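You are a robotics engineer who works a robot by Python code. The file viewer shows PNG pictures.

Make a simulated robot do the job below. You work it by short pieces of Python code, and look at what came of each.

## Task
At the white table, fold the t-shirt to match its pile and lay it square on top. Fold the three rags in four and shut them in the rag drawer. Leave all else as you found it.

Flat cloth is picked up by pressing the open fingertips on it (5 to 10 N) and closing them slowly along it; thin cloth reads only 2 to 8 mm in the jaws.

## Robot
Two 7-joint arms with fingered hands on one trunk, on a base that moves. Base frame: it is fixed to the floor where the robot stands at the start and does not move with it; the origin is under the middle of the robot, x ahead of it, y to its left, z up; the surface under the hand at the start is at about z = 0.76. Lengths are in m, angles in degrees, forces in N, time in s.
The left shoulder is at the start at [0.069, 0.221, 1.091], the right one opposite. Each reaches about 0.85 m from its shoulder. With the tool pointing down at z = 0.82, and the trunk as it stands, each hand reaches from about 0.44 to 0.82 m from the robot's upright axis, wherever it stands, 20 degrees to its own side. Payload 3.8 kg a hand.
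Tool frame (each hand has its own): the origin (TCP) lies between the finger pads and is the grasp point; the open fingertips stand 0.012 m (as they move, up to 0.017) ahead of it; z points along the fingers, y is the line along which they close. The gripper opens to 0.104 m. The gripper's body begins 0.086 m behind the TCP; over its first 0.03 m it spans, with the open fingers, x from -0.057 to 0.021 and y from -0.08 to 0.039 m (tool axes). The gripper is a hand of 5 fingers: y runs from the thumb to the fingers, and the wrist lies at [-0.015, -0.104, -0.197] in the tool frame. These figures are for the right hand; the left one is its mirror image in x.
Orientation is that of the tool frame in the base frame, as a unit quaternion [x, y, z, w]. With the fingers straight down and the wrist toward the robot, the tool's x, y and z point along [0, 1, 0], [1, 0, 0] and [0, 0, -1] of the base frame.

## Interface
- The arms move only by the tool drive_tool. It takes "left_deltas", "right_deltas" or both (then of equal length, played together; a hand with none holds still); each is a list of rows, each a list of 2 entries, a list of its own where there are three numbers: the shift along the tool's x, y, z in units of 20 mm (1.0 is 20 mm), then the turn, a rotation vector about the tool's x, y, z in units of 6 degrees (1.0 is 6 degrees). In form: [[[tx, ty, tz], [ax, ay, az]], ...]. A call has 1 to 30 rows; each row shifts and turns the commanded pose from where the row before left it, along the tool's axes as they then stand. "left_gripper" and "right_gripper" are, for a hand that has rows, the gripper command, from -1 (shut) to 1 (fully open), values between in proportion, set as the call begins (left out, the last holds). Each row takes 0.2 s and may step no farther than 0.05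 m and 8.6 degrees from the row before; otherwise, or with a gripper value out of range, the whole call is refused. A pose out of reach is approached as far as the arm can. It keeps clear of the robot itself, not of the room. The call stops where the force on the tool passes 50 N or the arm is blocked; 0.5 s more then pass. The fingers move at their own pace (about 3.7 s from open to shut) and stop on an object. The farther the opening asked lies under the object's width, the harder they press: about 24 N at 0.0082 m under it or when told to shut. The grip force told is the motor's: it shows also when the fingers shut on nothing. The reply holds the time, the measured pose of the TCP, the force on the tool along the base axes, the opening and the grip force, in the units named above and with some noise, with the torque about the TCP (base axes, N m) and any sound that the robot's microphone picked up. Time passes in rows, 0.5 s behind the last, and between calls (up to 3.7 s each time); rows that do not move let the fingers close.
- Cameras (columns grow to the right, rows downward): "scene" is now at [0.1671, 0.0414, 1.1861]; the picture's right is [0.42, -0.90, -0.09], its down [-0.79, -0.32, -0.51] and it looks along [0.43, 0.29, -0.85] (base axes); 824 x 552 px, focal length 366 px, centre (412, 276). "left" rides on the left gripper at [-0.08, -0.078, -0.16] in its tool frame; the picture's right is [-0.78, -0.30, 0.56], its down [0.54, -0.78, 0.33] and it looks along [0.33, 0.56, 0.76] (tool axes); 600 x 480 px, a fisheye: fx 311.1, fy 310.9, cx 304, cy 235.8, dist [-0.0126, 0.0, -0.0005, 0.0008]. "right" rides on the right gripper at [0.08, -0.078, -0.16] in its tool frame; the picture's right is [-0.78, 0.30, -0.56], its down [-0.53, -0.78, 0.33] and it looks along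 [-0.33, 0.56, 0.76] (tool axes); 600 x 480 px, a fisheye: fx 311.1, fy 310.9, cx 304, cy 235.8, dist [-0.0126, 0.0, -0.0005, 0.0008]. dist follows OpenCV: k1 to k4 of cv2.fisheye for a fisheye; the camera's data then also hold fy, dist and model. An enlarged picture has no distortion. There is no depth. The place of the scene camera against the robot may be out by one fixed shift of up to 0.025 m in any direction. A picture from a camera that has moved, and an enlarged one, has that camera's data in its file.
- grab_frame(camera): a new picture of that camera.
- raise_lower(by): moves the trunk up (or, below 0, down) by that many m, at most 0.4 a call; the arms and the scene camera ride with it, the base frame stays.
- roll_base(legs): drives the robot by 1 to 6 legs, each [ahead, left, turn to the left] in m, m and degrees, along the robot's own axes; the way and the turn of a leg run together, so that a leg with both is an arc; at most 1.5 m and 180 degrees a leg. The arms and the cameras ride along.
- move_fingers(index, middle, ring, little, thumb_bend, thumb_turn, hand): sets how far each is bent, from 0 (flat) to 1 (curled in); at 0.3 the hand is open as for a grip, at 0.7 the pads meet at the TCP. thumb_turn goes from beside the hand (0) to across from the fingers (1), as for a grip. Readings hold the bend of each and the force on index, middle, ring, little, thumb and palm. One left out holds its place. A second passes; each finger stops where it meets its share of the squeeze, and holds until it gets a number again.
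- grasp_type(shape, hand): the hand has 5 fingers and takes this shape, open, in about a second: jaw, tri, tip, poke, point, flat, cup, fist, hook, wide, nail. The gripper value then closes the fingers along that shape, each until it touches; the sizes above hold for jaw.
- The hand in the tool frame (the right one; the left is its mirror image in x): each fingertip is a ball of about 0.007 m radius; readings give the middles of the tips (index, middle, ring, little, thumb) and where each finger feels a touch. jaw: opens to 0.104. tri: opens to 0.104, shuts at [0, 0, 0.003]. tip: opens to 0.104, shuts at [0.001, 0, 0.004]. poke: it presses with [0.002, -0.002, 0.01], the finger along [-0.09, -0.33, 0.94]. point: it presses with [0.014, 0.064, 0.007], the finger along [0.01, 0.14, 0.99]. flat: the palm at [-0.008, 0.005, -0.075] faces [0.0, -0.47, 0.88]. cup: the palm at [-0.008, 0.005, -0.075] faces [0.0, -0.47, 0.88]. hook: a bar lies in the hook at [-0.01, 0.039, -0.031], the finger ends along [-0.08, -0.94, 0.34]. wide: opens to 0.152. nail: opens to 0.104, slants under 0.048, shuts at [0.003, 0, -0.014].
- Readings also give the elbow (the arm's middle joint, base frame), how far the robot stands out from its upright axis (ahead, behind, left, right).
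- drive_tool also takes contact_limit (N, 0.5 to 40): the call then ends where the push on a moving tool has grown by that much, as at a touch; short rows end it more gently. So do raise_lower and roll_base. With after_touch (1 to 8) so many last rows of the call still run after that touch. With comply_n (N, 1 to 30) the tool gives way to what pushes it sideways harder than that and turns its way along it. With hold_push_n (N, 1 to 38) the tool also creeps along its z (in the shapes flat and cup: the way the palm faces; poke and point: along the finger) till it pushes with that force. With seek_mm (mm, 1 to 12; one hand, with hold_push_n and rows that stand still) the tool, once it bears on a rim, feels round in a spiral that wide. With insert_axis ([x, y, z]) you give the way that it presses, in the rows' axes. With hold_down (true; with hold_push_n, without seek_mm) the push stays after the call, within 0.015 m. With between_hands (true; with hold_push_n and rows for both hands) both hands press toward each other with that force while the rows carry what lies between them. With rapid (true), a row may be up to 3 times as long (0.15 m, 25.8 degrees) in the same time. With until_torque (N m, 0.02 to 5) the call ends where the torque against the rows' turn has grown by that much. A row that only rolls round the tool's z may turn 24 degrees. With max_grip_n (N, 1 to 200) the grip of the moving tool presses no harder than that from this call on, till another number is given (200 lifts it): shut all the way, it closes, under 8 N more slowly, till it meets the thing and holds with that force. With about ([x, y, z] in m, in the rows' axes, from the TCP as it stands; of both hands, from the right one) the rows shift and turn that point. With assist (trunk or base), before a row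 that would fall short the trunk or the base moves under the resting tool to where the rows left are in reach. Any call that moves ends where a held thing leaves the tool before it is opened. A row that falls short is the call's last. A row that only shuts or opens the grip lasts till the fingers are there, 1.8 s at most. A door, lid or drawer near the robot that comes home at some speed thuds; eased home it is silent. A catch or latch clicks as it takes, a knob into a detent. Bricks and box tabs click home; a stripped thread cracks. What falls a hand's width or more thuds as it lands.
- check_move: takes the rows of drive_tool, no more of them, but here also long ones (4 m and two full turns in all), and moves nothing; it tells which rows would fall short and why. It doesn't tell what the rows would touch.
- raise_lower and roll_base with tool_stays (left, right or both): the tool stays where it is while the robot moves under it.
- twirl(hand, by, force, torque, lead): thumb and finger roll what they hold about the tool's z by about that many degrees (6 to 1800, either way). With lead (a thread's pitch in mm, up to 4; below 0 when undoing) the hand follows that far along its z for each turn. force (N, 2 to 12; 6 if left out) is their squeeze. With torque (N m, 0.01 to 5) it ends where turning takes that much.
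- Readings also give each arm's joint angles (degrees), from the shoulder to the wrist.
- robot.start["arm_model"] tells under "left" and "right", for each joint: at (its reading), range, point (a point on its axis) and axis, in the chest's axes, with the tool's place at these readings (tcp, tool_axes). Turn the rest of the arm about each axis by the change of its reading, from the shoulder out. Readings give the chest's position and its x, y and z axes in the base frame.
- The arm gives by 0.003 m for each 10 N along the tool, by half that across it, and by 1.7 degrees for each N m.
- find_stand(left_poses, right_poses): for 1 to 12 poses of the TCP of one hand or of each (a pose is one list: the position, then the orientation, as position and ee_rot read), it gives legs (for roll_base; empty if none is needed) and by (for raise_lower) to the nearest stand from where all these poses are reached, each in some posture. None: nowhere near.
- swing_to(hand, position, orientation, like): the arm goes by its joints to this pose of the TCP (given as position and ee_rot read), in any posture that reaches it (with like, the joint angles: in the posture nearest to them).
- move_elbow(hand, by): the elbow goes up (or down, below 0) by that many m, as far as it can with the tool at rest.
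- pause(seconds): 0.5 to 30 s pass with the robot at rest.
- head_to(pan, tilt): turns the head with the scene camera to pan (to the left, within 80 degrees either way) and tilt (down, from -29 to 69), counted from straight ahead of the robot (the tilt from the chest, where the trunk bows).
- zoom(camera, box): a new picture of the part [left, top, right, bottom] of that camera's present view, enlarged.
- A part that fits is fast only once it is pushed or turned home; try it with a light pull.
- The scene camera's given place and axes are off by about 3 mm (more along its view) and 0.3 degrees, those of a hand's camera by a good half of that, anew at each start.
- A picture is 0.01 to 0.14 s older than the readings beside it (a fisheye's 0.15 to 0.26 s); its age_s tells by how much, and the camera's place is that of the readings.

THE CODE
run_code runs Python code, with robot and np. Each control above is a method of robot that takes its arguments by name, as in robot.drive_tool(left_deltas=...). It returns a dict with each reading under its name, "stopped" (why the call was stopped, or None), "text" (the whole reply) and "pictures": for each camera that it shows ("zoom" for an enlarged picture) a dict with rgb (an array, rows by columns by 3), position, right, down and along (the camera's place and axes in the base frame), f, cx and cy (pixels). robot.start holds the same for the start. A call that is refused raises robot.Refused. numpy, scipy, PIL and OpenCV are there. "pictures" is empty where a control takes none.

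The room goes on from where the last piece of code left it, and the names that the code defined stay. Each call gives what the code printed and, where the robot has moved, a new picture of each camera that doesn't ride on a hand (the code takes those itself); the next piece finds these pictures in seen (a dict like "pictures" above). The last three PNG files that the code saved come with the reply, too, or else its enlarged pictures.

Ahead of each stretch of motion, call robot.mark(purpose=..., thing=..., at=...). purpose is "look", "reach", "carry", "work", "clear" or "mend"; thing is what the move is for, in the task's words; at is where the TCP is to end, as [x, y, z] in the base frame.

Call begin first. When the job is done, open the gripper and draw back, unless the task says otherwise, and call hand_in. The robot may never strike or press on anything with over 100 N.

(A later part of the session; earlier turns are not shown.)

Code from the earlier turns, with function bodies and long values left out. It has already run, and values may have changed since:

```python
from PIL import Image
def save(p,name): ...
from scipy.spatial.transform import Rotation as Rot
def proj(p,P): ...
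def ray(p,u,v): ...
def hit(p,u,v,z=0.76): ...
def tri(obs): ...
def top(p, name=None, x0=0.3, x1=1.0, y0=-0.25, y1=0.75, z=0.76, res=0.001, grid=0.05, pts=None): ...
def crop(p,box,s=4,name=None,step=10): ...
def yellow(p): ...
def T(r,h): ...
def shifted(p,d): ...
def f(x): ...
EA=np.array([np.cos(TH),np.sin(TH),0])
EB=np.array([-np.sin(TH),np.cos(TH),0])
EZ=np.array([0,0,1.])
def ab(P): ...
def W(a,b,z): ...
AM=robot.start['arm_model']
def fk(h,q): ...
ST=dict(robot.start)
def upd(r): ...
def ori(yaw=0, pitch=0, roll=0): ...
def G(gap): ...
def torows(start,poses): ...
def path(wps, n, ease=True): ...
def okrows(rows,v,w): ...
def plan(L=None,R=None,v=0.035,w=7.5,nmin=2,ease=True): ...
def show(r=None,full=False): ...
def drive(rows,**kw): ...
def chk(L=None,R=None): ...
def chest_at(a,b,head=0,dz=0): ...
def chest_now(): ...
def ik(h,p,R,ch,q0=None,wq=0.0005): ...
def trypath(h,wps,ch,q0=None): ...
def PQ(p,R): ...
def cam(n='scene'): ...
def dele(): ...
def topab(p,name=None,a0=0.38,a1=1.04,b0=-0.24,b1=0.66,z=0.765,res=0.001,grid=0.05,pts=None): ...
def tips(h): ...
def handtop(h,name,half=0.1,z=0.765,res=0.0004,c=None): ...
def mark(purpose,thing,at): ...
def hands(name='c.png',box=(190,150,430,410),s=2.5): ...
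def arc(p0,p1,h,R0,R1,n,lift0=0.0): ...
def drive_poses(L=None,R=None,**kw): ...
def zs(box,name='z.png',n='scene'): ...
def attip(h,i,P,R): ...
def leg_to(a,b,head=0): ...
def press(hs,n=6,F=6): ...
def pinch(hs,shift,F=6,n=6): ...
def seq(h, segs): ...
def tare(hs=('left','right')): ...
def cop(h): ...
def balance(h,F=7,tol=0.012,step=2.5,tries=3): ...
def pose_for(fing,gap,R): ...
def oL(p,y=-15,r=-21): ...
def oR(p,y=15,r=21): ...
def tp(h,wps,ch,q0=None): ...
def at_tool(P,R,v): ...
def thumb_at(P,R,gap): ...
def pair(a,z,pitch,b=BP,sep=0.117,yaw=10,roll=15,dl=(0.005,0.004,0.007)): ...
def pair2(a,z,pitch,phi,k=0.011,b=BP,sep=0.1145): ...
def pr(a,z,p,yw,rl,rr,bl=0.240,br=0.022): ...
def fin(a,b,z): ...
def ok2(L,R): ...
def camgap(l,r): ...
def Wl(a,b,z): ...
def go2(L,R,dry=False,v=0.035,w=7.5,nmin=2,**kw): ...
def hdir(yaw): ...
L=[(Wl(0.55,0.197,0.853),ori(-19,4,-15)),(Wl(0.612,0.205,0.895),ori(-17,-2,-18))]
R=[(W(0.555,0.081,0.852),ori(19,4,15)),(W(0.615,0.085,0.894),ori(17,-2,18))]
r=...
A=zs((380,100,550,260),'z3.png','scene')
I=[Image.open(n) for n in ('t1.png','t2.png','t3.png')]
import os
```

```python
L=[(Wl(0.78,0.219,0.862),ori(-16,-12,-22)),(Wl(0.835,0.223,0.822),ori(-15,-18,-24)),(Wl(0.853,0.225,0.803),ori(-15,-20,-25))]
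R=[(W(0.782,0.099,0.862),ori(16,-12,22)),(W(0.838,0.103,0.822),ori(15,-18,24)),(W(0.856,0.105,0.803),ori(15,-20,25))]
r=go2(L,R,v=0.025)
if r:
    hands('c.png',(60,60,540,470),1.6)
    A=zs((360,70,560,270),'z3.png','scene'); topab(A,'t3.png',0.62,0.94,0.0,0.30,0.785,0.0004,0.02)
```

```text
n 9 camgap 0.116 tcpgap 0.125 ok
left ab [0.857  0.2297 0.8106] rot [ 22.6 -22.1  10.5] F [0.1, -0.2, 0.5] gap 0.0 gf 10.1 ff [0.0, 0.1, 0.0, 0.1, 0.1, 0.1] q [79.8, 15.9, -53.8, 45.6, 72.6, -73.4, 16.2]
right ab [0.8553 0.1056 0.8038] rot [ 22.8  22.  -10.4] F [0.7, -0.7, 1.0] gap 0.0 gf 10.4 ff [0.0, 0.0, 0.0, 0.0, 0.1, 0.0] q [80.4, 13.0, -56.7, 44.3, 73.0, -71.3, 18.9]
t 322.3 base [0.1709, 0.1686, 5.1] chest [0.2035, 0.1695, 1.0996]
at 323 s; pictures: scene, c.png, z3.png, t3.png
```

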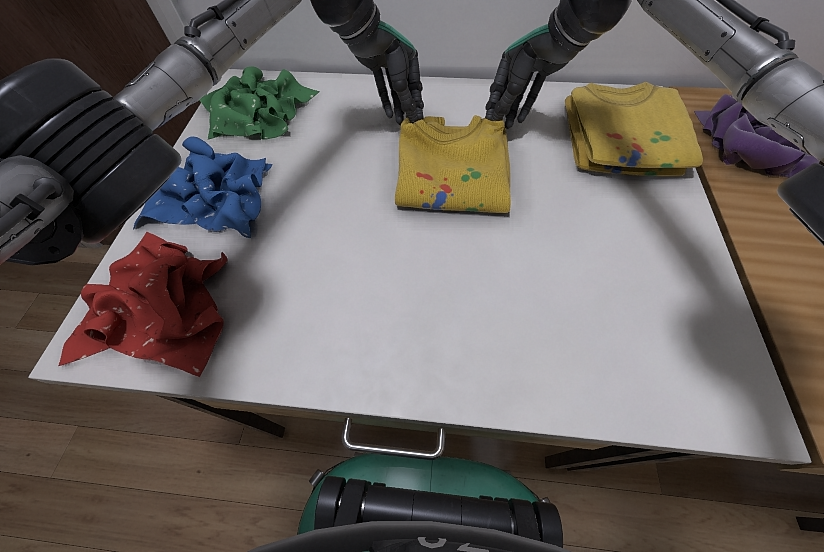

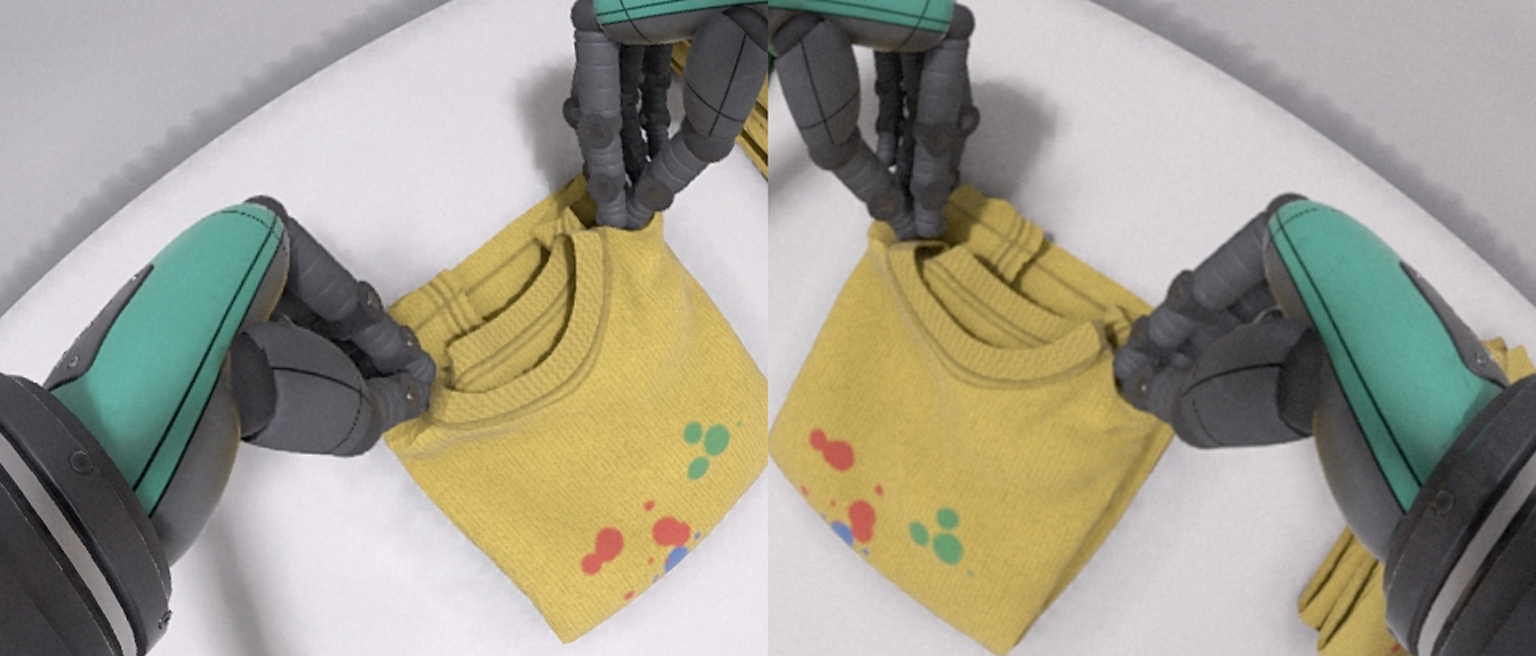

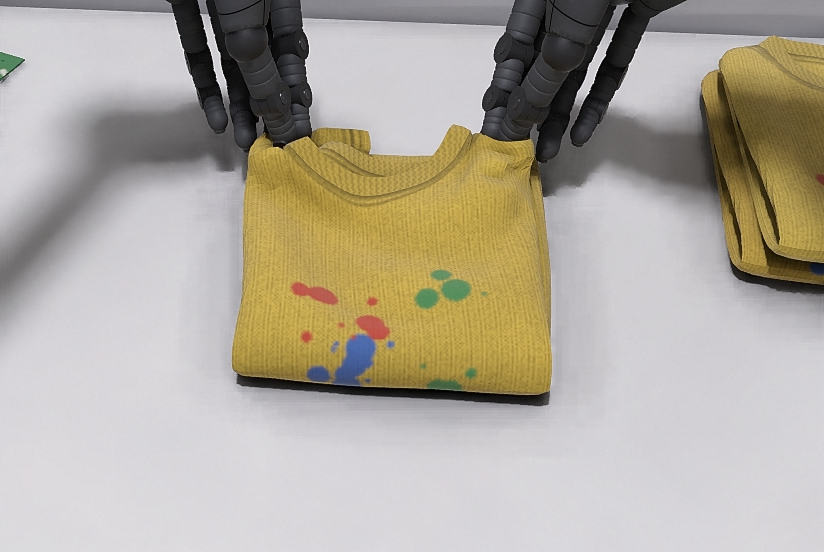

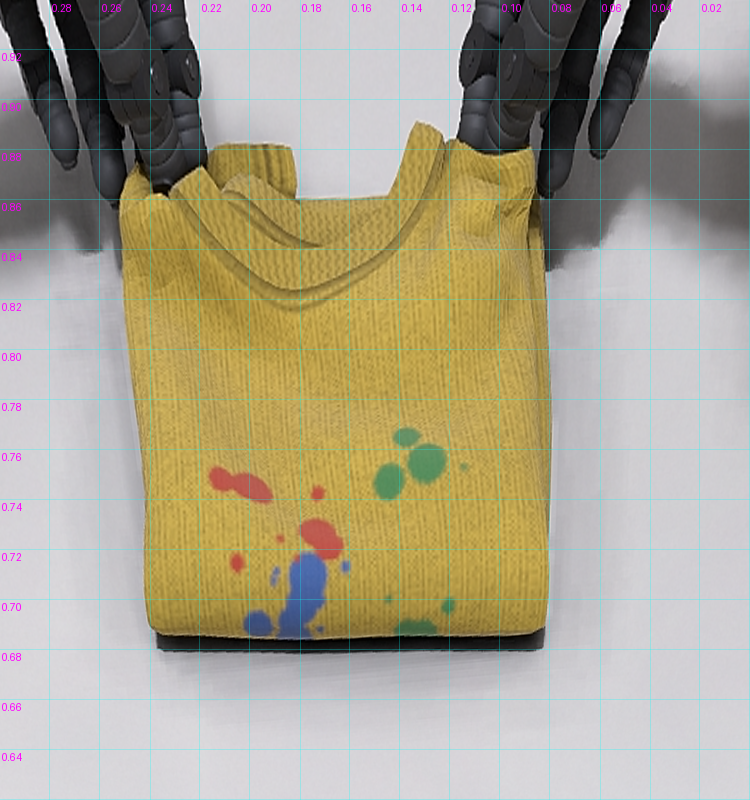

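```python
pl,Rl=T(ST,'left'); pr_,Rr=T(ST,'right')
mark('clear','t-shirt',pr_+EZ*0.04+EA*0.02)
Lp=seq('left',[([(pl+EA*0.016+EZ*0.001,ori(-15,-17,-25))],4),([(pl+EA*0.035+EZ*0.022+EB*0.004,ori(-15,-9,-24))],3),([(pl+EA*0.03+EZ*0.05+EB*0.004,ori(-15,-2,-22))],2)])
Rp=seq('right',[([(pr_+EA*0.016+EZ*0.001,ori(15,-17,25))],4),([(pr_+EA*0.035+EZ*0.022-EB*0.004,ori(15,-9,24))],3),([(pr_+EA*0.03+EZ*0.05-EB*0.004,ori(15,-2,22))],2)])
if 'every row' in ok2(Lp,Rp):
    r=drive_poses(Lp,Rp,left_gripper=G(0.028),right_gripper=G(0.028)); show(r)
    hands('c.png',(60,60,540,470),1.6)
    A=zs((360,70,560,270),'z3.png','scene'); topab(A,'t3.png',0.62,0.94,0.0,0.30,0.782,0.0004,0.02)
```

```text
left ab [0.8872 0.2338 0.8604] rot [  5.1 -21.5  14.2] F [-0.2, 0.0, 0.2] gap 0.0283 gf 0.0 ff [0.0, 0.1, 0.0, 0.0, 0.1, 0.1] q [77.9, 24.1, -53.3, 62.0, 68.7, -62.3, 18.7]
right ab [0.8855 0.101  0.8529] rot [  4.9  21.7 -14.1] F [0.7, -0.2, 0.0] gap 0.0274 gf 0.1 ff [0.0, 0.0, 0.0, 0.1, 0.0, 0.0] q [78.7, 22.3, -57.3, 62.2, 68.1, -59.5, 22.9]
t 325.8 base [0.1709, 0.1686, 5.1] chest [0.2038, 0.1695, 1.0997]
at 326 s; pictures: scene, c.png, z3.png, t3.png
```

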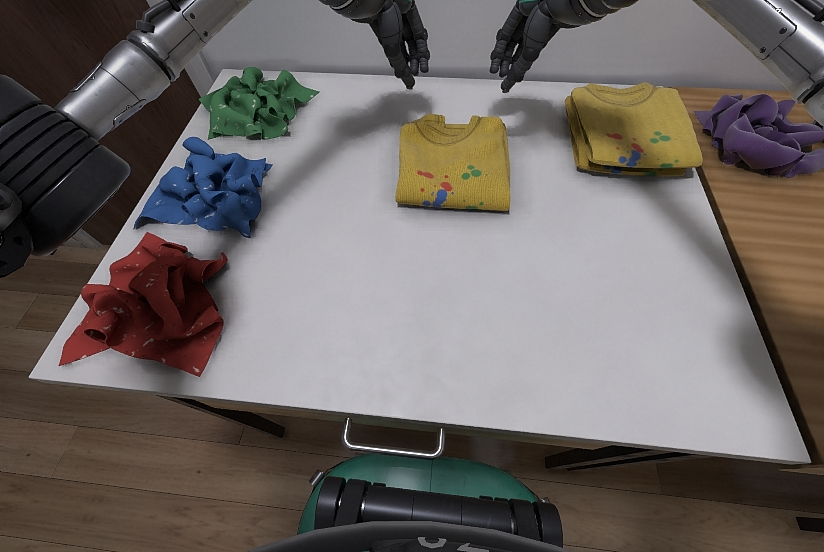

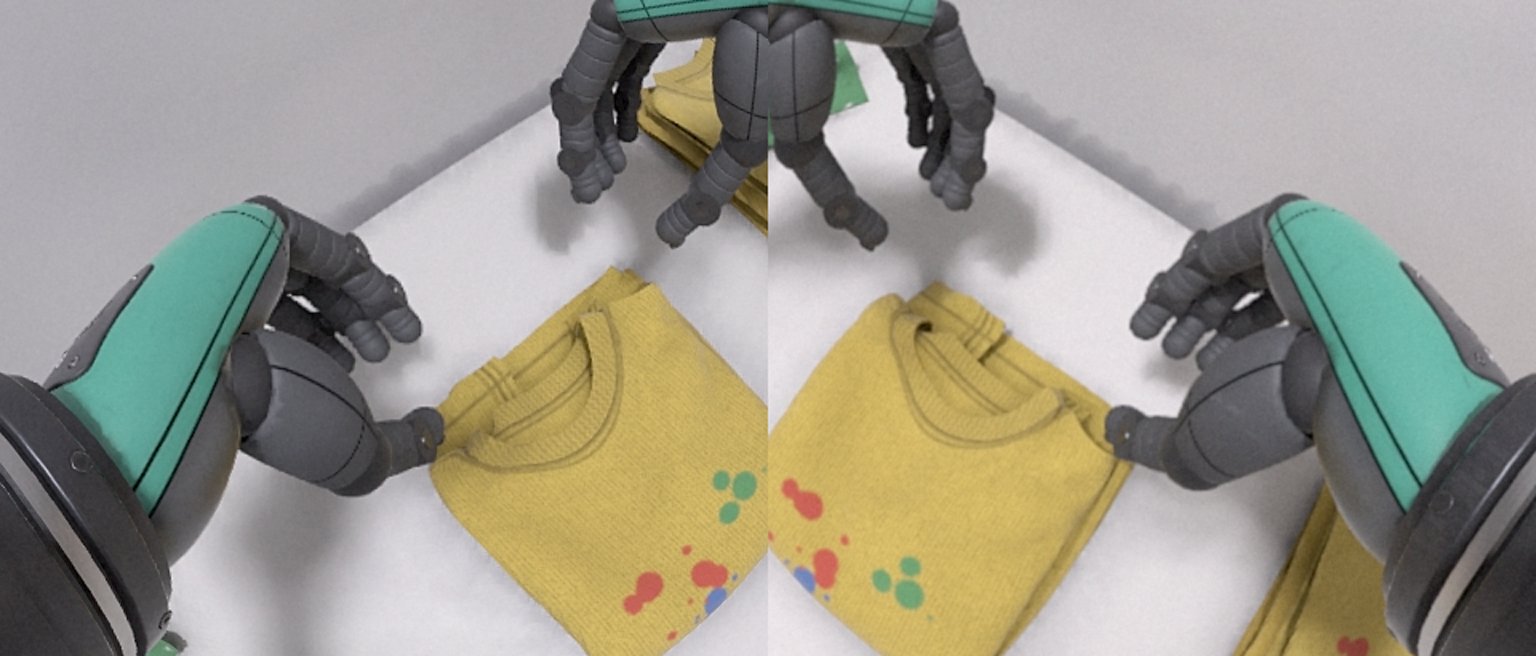

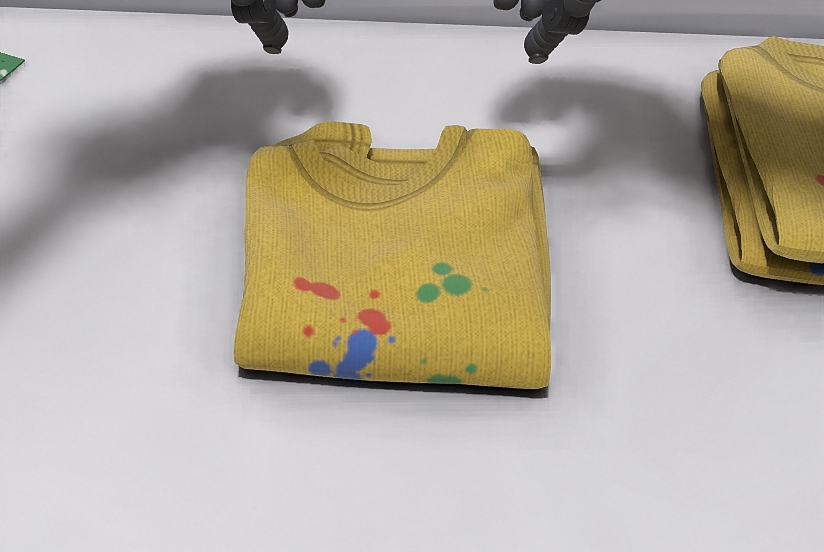

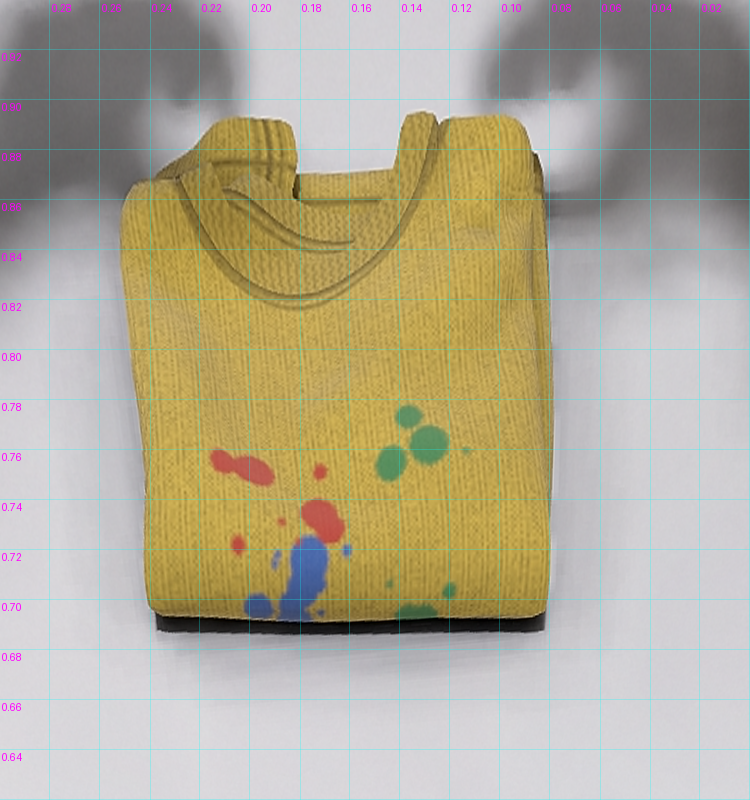

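```python
A=zs((290,200,500,410),'z1.png','left')
B=zs((100,200,310,410),'z2.png','right')
C=zs((385,100,525,160),'z3.png','scene')
```

```text
at 326 s; pictures: z1.png, z2.png, z3.png
```

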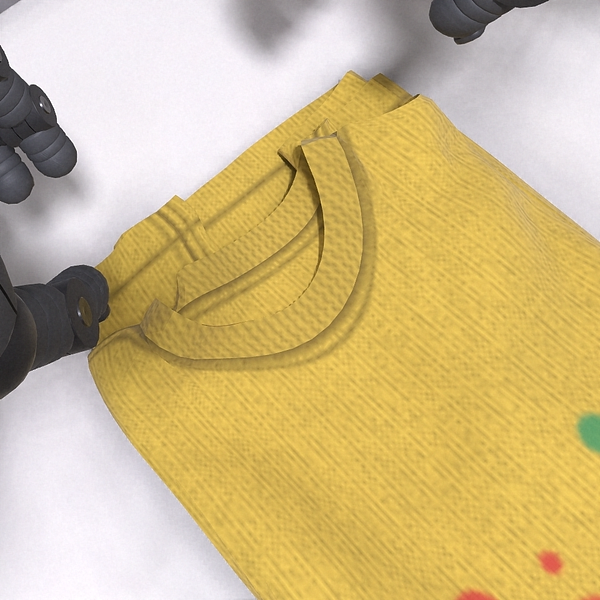

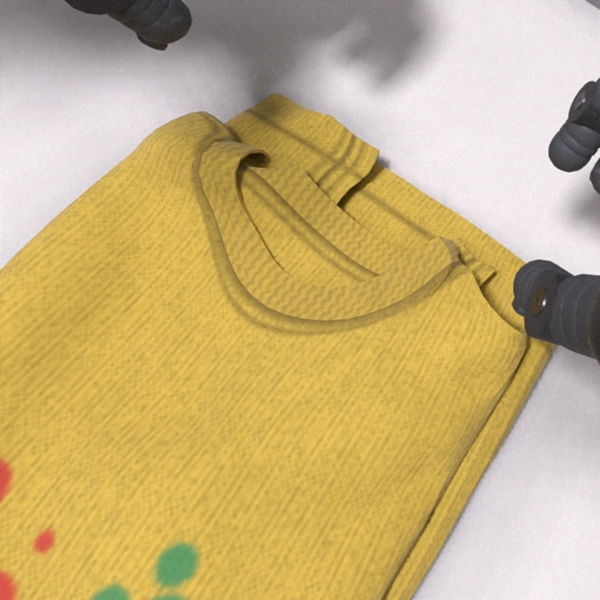

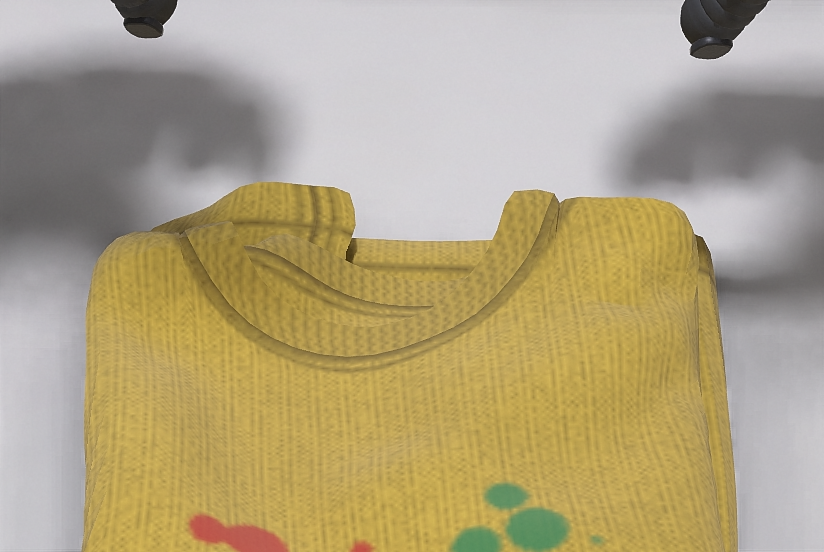

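```python
obs={'R collar pt':[(A,336,137),(B,458,252),(C,552,193)],
'R shoulder corner':[(A,428,99),(B,527,338),(C,683,208)],
'L flap hem corner':[(A,177,195),(B,378,151),(C,350,193)],
'L flap hem 2':[(A,122,235),(B,278,93),(C,258,183)],
'L collar pt':[(A,156,298),(B,262,150),(C,232,222)],
'neck front':[(A,262,347),(B,262,303),(C,345,357)],
'green':[(A,600,433),(B,177,564),(C,507,495)]}
for k,o in obs.items():
    X,res=tri(o); print(k,np.round(ab(X),4),res)
```

```text
R collar pt [0.8712 0.1282 0.7993] [0.0012 0.0006 0.0006]
R shoulder corner [0.8617 0.093  0.8023] [0.0009 0.002  0.0014]
L flap hem corner [0.8925 0.1834 0.7797] [0.003  0.0032 0.0002]
L flap hem 2 [0.8832 0.2144 0.7956] [0.0075 0.0084 0.0081]
L collar pt [0.8641 0.2149 0.7886] [0.0029 0.0035 0.0011]
neck front [0.829  0.1844 0.7702] [0.011  0.0099 0.0058]
green [0.7594 0.1371 0.7952] [0.0011 0.0011 0.0003]
at 326 s; pictures: none, as the robot has not moved
```

```python
gp=0.036
YW=60
gl=thumb_at(Wl(0.826,0.261,0.7655),ori(-YW,15,0),gp); gr=thumb_at(W(0.828,0.069,0.7655),ori(YW,15,0),gp)
print(ab(gl[0]),ab(gr[0]))
cl=(Wl(0.847,0.224,0.775),ori(-YW,30,0)); cr=(W(0.849,0.106,0.775),ori(YW,30,0)); print(camgap(cl,cr))
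def tiltb(R,deg): return Rot.from_rotvec(-EB*np.radians(deg))*R
ch=chest_now()
for t in (20,30):
    ul=(Wl(0.80,0.224,0.88),tiltb(ori(-YW,15,0),t)); ur=(W(0.80,0.106,0.88),tiltb(ori(YW,15,0),t))
    print(t,camgap(ul,ur),trypath('left',[gl,cl,ul],ch,ST['left_joint angles']),trypath('right',[gr,cr,ur],ch,ST['right_joint angles']))
ch=chest_at(0.19,-0.112,0)
for pt in (15,25):
    fl=(Wl(0.932,-0.053,0.815),ori(-YW,pt,0)); fr=(W(0.932,-0.171,0.815),ori(YW,pt,0))
    print(pt,trypath('left',[fl],ch,ST['left_joint angles']),trypath('right',[fr],ch,ST['right_joint angles']))
print(AM['left']['range'])
C=zs((560,60,824,200),'z3.png','scene'); topab(C,'t3.png',0.72,1.02,-0.42,0.02,0.797,0.0004,0.02)
```

```text
[0.84268584 0.24575952 0.78186825] [0.83968584 0.08924048 0.77486825]
(np.float64(0.2986611803930388), np.float64(0.2985640646055102))
20 (np.float64(0.24537341809796145), np.float64(0.24522258115654236)) [(0, [61, 30, -46, 69, 85, -54, -46]), (0, [53, 26, -36, 67, 96, -48, -63]), (0, [50, 37, -34, 101, 68, -50, -35])] [(0, [63, 28, -51, 70, 84, -50, -42]), (0, [54, 25, -41, 68, 96, -44, -60]), (0, [51, 34, -37, 102, 62, -48, -30])]
30 (np.float64(0.2453734180979615), np.float64(0.2452225811565424)) [(0, [61, 30, -46, 69, 85, -54, -46]), (0, [53, 26, -36, 67, 96, -48, -63]), (0, [42, 36, -29, 106, 63, -43, -42])] [(0, [63, 28, -51, 70, 84, -50, -42]), (0, [54, 25, -41, 68, 96, -44, -60]), (0, [42, 33, -32, 106, 56, -42, -37])]
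15 [(1, [88, 2, -39, 11, 87, -59, -71])] [(0, [83, 6, -42, 22, 87, -58, -66])]
25 [(0, [77, 9, -33, 28, 91, -57, -72])] [(0, [75, 10, -35, 32, 92, -56, -71])]
[[-66.0, 170.0], [-23.0, 147.0], [-147.0, 147.0], [2.0, 144.0], [-164.0, 164.0], [-115.0, 115.0], [-172.0, 172.0]]
at 326 s; pictures: z3.png, t3.png
```

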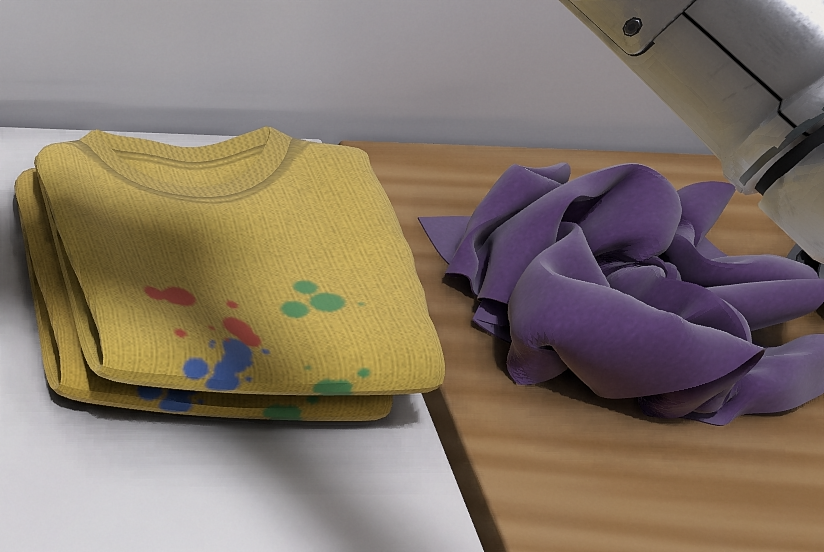

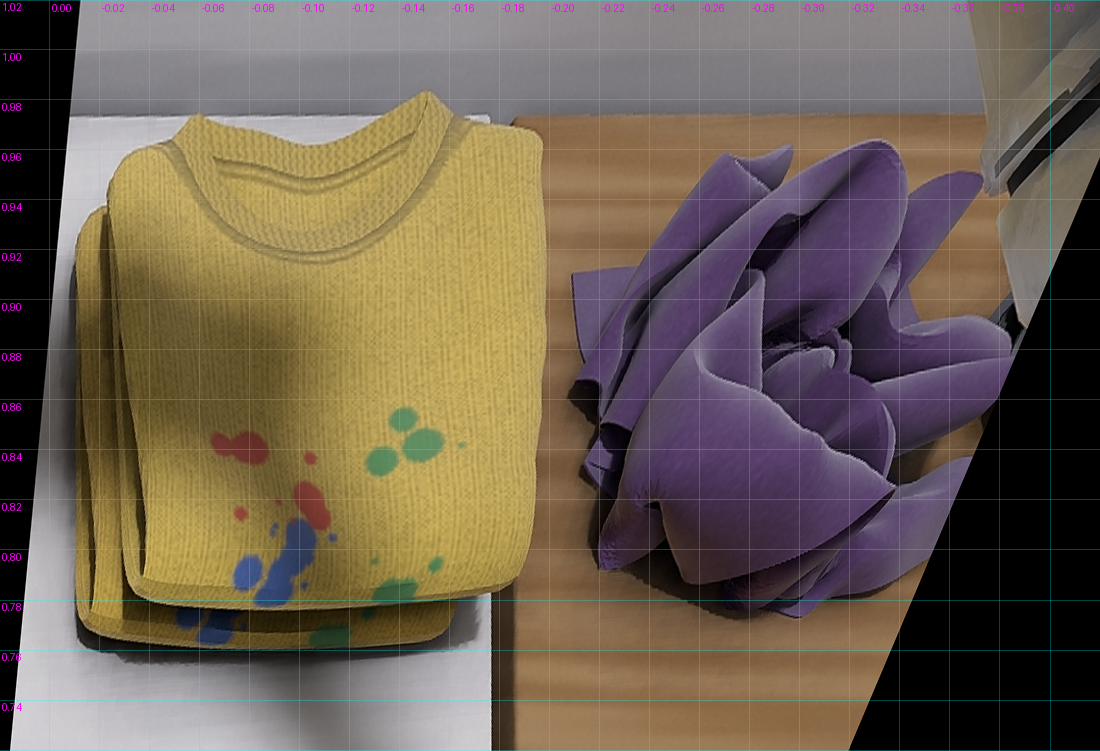

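```python
YW=57
gl=thumb_at(Wl(0.825,0.263,0.7655),ori(-YW,15,0),gp); gr=thumb_at(W(0.827,0.067,0.7655),ori(YW,15,0),gp)
mark('reach','t-shirt',gr[0])
L=[(gl[0]+EZ*0.06+EA*0.015,ori(-42,9,-8)),(gl[0]+EZ*0.022,gl[1])]
R=[(gr[0]+EZ*0.06+EA*0.015,ori(42,9,8)),(gr[0]+EZ*0.022,gr[1])]
r=go2(L,R,left_gripper=G(gp),right_gripper=G(gp))
if r:
    hands('c.png',(100,80,520,460),1.8)
    handtop('left','h1.png',0.07,0.777,0.0002); handtop('right','h2.png',0.07,0.772,0.0002)
    print(np.round([ab(t) for t in tips('left')],3)); print(np.round([ab(t) for t in tips('right')],3))
```

```text
n 8 camgap 0.151 tcpgap 0.139 ok
left ab [0.843  0.2489 0.8047] rot [-13.6  -7.4  56.5] F [0.5, 0.0, 0.4] gap 0.0355 gf 0.1 ff [0.0, 0.0, 0.1, 0.0, 0.0, 0.0] q [63.5, 32.7, -48.3, 74.1, 83.8, -52.7, -38.1]
right ab [0.8399 0.0863 0.7977] rot [-14.    7.3 -56.6] F [-0.1, 0.8, -0.2] gap 0.0346 gf 0.1 ff [0.0, 0.0, 0.0, 0.1, 0.0, 0.0] q [65.0, 31.5, -53.3, 75.0, 82.5, -48.7, -34.1]
t 328.5 base [0.1709, 0.1686, 5.1] chest [0.2037, 0.1695, 1.0997]
[[0.851 0.226 0.807]
 [0.866 0.233 0.808]
 [0.879 0.244 0.811]
 [0.893 0.253 0.823]
 [0.83  0.27  0.795]]
[[0.849 0.111 0.8  ]
 [0.863 0.101 0.8  ]
 [0.876 0.092 0.804]
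 [0.889 0.083 0.816]
 [0.827 0.066 0.789]]
at 329 s; pictures: scene, c.png, h1.png, h2.png
```

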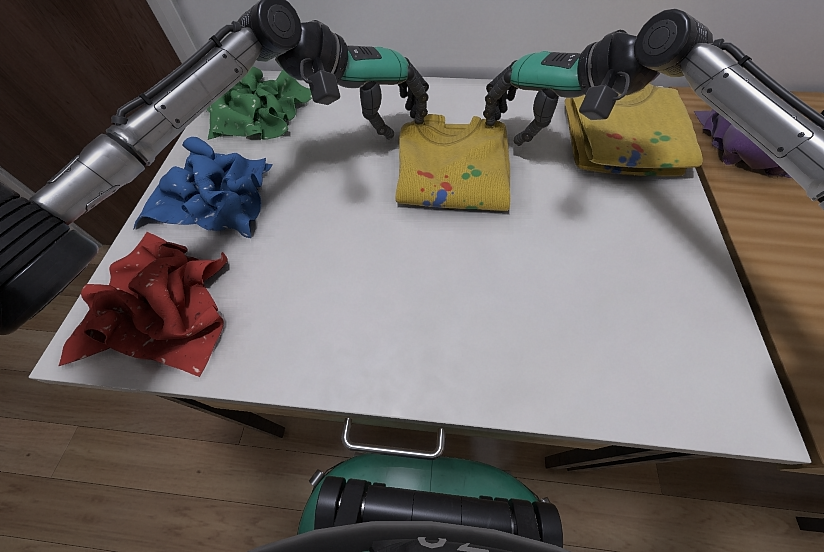

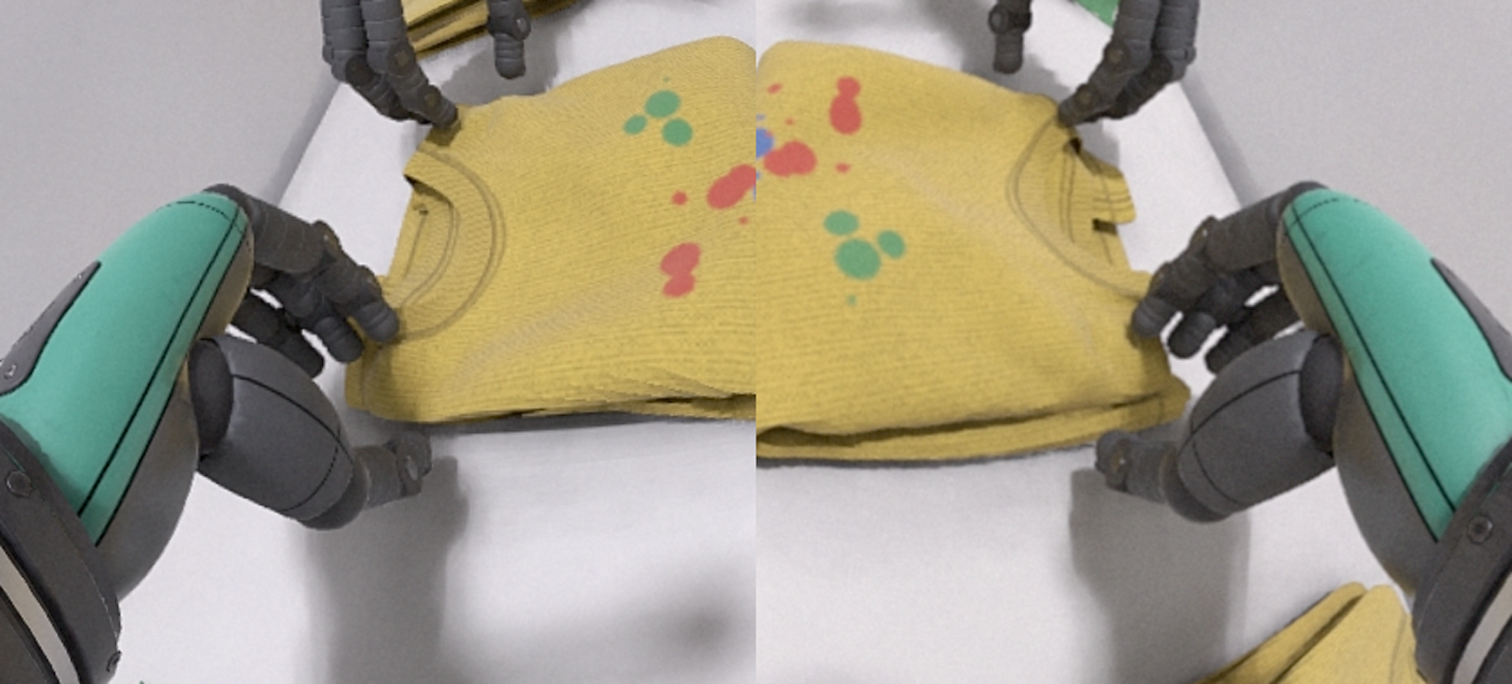

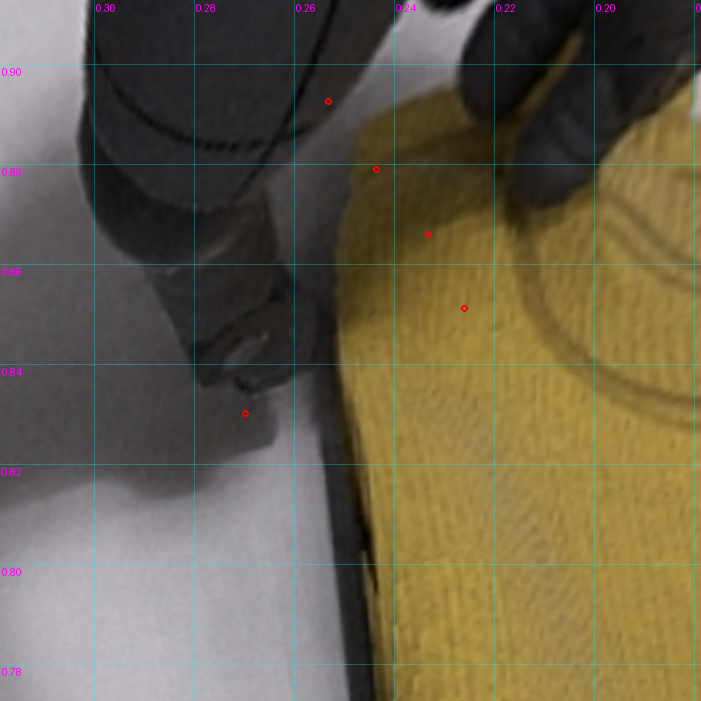

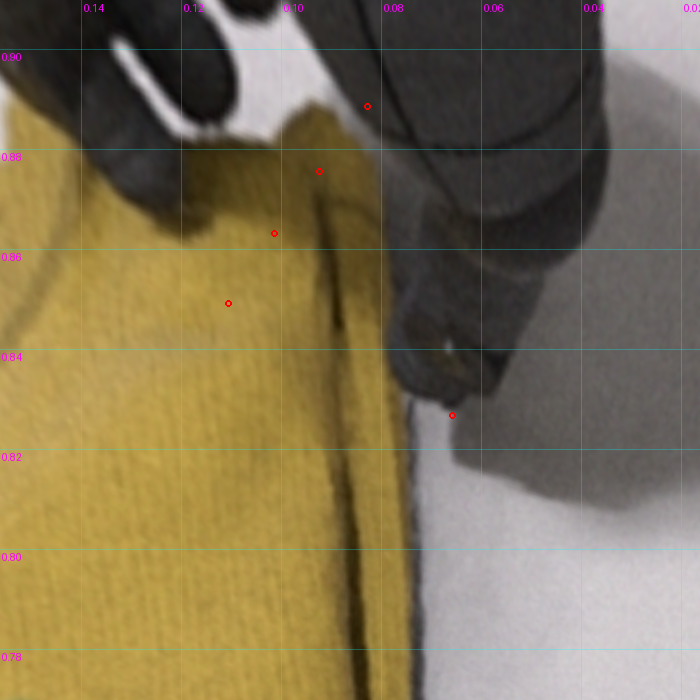

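```python
pl,Rl=T(ST,'left'); pr_,Rr=T(ST,'right')
r=drive_poses(seq('left',[([(pl-EZ*0.021-EB*0.008-EA*0.001,gl[1])],4)]),seq('right',[([(pr_-EZ*0.020+EB*0.002-EA*0.002,gr[1])],4)])); show(r)
r=press(['left','right'],3,3.5); show(r)
print(np.round([ab(t) for t in tips('left')],4)); print(np.round([ab(t) for t in tips('right')],4))
hands('c.png',(180,200,400,400),3.2)
zs((350,80,560,220),'z3.png','scene')
```

```text
left ab [0.8421 0.2405 0.7843] rot [-14.3  -7.5  56.6] F [0.2, 0.0, 0.6] gap 0.0357 gf 0.1 ff [0.1, 0.1, 0.0, 0.0, 0.5, 0.0] q [62.3, 31.9, -49.7, 72.9, 84.4, -49.7, -39.9]
right ab [0.8381 0.0888 0.7779] rot [-13.9   7.4 -57.1] F [-0.2, 1.0, 0.3] gap 0.0348 gf 0.0 ff [0.0, 0.0, 0.0, 0.0, 0.0, 0.0] q [63.5, 30.4, -53.4, 73.2, 82.9, -47.5, -36.8]
t 329.9 base [0.1709, 0.1686, 5.1] chest [0.2037, 0.1695, 1.0995]
left ab [0.8427 0.2406 0.7848] rot [-14.2  -7.5  56.6] F [0.2, 0.7, 4.1] gap 0.0346 gf 0.0 ff [0.0, 0.0, 0.0, 0.1, 3.8, 0.0] q [62.5, 31.6, -49.7, 72.5, 84.3, -49.8, -40.0]
right ab [0.838  0.0884 0.7774] rot [-13.8   7.3 -57.1] F [-0.3, 0.2, 3.6] gap 0.035 gf 0.1 ff [0.0, 0.0, 0.1, 0.0, 3.5, 0.0] q [63.5, 30.3, -53.4, 72.9, 82.9, -47.5, -37.0]
t 330.9 base [0.1709, 0.1686, 5.1] chest [0.2027, 0.1694, 1.0998]
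[[0.8509 0.2177 0.787 ]
 [0.8657 0.2248 0.7882]
 [0.8788 0.2352 0.7912]
 [0.8921 0.2449 0.8038]
 [0.8289 0.2611 0.7749]]
[[0.8471 0.1128 0.7793]
 [0.8611 0.1038 0.7797]
 [0.8736 0.0948 0.7838]
 [0.8868 0.0853 0.7954]
 [0.825  0.0678 0.7685]]
at 331 s; pictures: scene, c.png, z3.png
```

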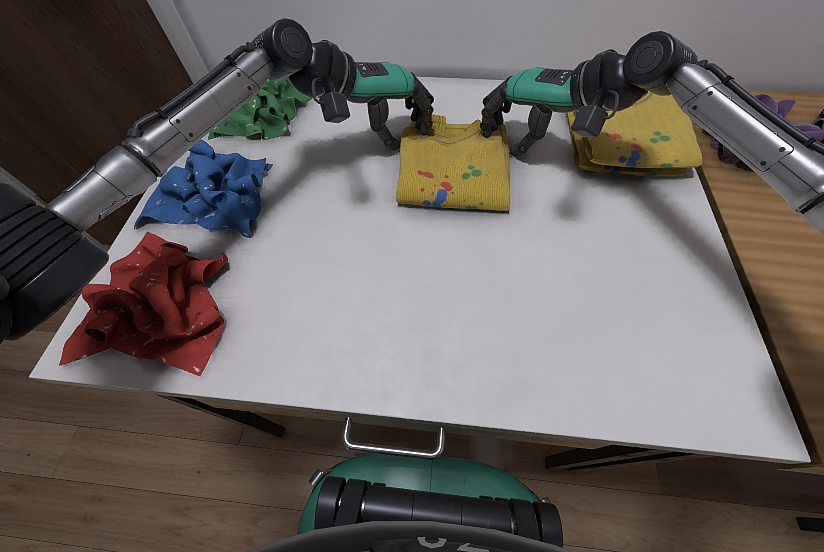

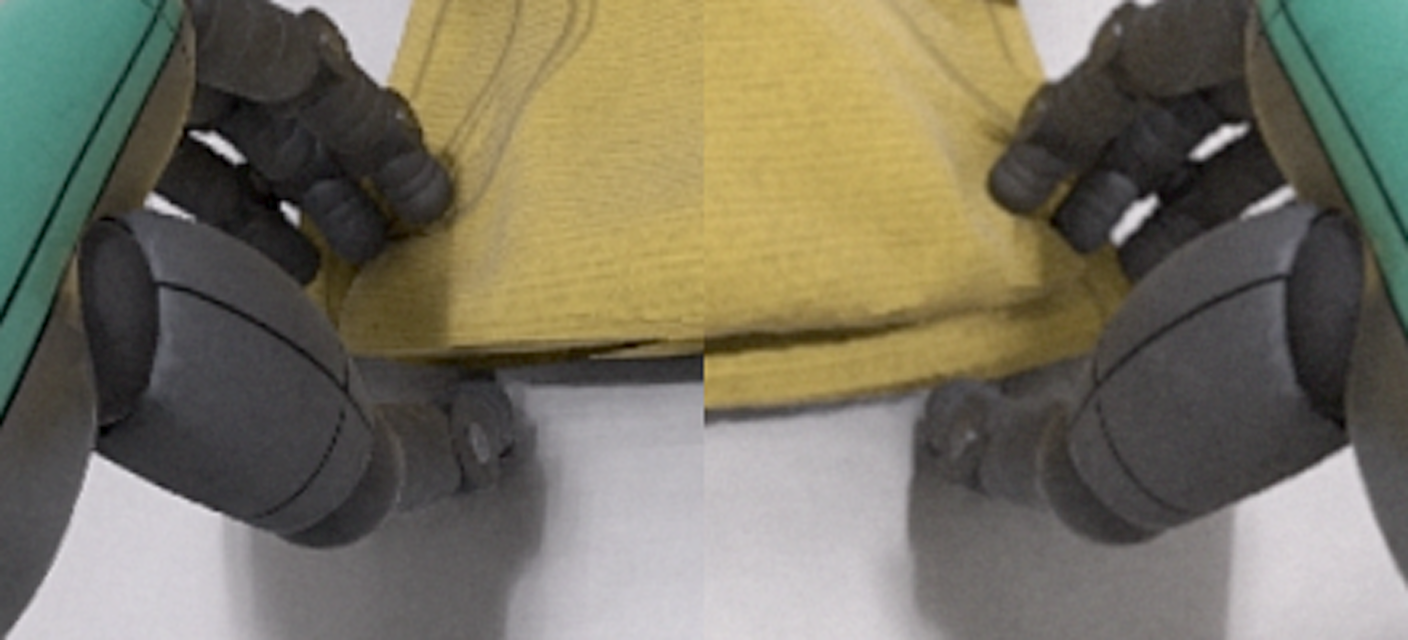

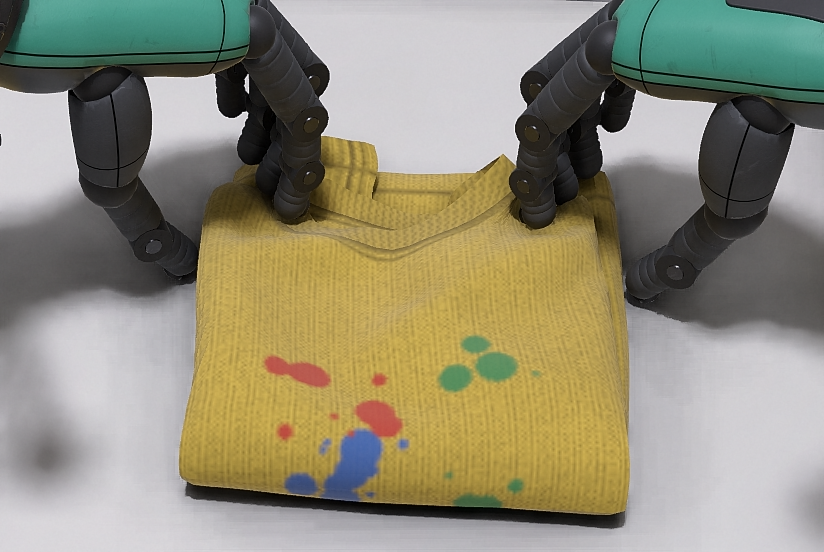

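```python
def scoop(h,yaw,p0,p1,roll,g0,g1,n,travel,digit=4,dz=0.0):
    P=tips(h)[4]; out=[]
    for i in range(1,n+1):
        t=i/n; R=ori(yaw,p0+(p1-p0)*t,roll); g=g0+(g1-g0)*t
        out.append((P+hdir(yaw)*travel*t+EZ*dz*t-R.apply([0,-(g/2+0.007),0.003]),R))
    return out
Lp=scoop('left',-YW,15,30,0,0.035,0.004,6,0.031,dz=0.001); Rp=scoop('right',YW,15,30,0,0.035,0.004,6,0.031,dz=0.001)
print(np.round([ab(p) for p,_ in Lp],4))
r=drive_poses(Lp+[Lp[-1]]*2,Rp+[Rp[-1]]*2,left_gripper=-1,right_gripper=-1,hold_push_n=3.5,max_grip_n=12); show(r)
hands('c0.png',(180,200,400,400),3.2)
pl,Rl=T(ST,'left'); pr_,Rr=T(ST,'right')
mark('carry','t-shirt',W(0.932,-0.171,0.815))
r=go2([(pl+EZ*0.04-EA*0.004+EB*0.002,tiltb(ori(-YW,26,0),6))],[(pr_+EZ*0.04-EA*0.004-EB*0.002,tiltb(ori(YW,26,0),6))],nmin=4)
hands('c.png',(100,80,520,460),1.8)
zs((350,60,560,220),'z3.png','scene')
```

```text
[[0.8426 0.24   0.7845]
 [0.8438 0.2381 0.7846]
 [0.8451 0.2361 0.7846]
 [0.8464 0.2341 0.7843]
 [0.8478 0.232  0.7837]
 [0.8492 0.2298 0.783 ]]
left ab [0.8482 0.2293 0.7833] rot [-27.1 -14.8  55.8] F [-0.5, 0.9, 3.6] gap 0.0 gf 12.0 ff [0.0, 0.0, 0.0, 0.0, 2.5, 0.0] q [53.4, 29.8, -40.8, 71.7, 96.5, -42.5, -57.5]
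right ab [0.845  0.0992 0.7763] rot [-27.4  15.3 -55.6] F [-0.2, 0.9, 2.8] gap 0.0 gf 11.8 ff [0.0, 0.0, 0.1, 0.1, 0.7, 0.1] q [53.6, 28.7, -43.9, 72.3, 95.9, -38.9, -55.6]
t 333.1 base [0.1709, 0.1687, 5.1] chest [0.2028, 0.1693, 1.0997]
n 4 camgap 0.282 tcpgap 0.131 ok
left ab [0.8444 0.2313 0.8211] rot [-29.4 -10.1  56.9] F [0.6, -0.4, -0.1] gap 0.0 gf 12.3 ff [0.0, 0.0, 0.0, 0.0, 0.1, 0.0] q [54.4, 34.1, -41.7, 80.6, 90.5, -41.0, -50.3]
right ab [0.8409 0.0975 0.8135] rot [-29.4   9.9 -56.5] F [0.3, 1.3, -0.9] gap 0.0 gf 11.9 ff [0.0, 0.0, 0.0, 0.1, 0.0, 0.0] q [55.4, 33.3, -46.0, 81.7, 87.4, -37.0, -45.8]
t 334.7 base [0.1709, 0.1686, 5.1] chest [0.2039, 0.1695, 1.0999]
at 335 s; pictures: scene, c0.png, c.png, z3.png
```

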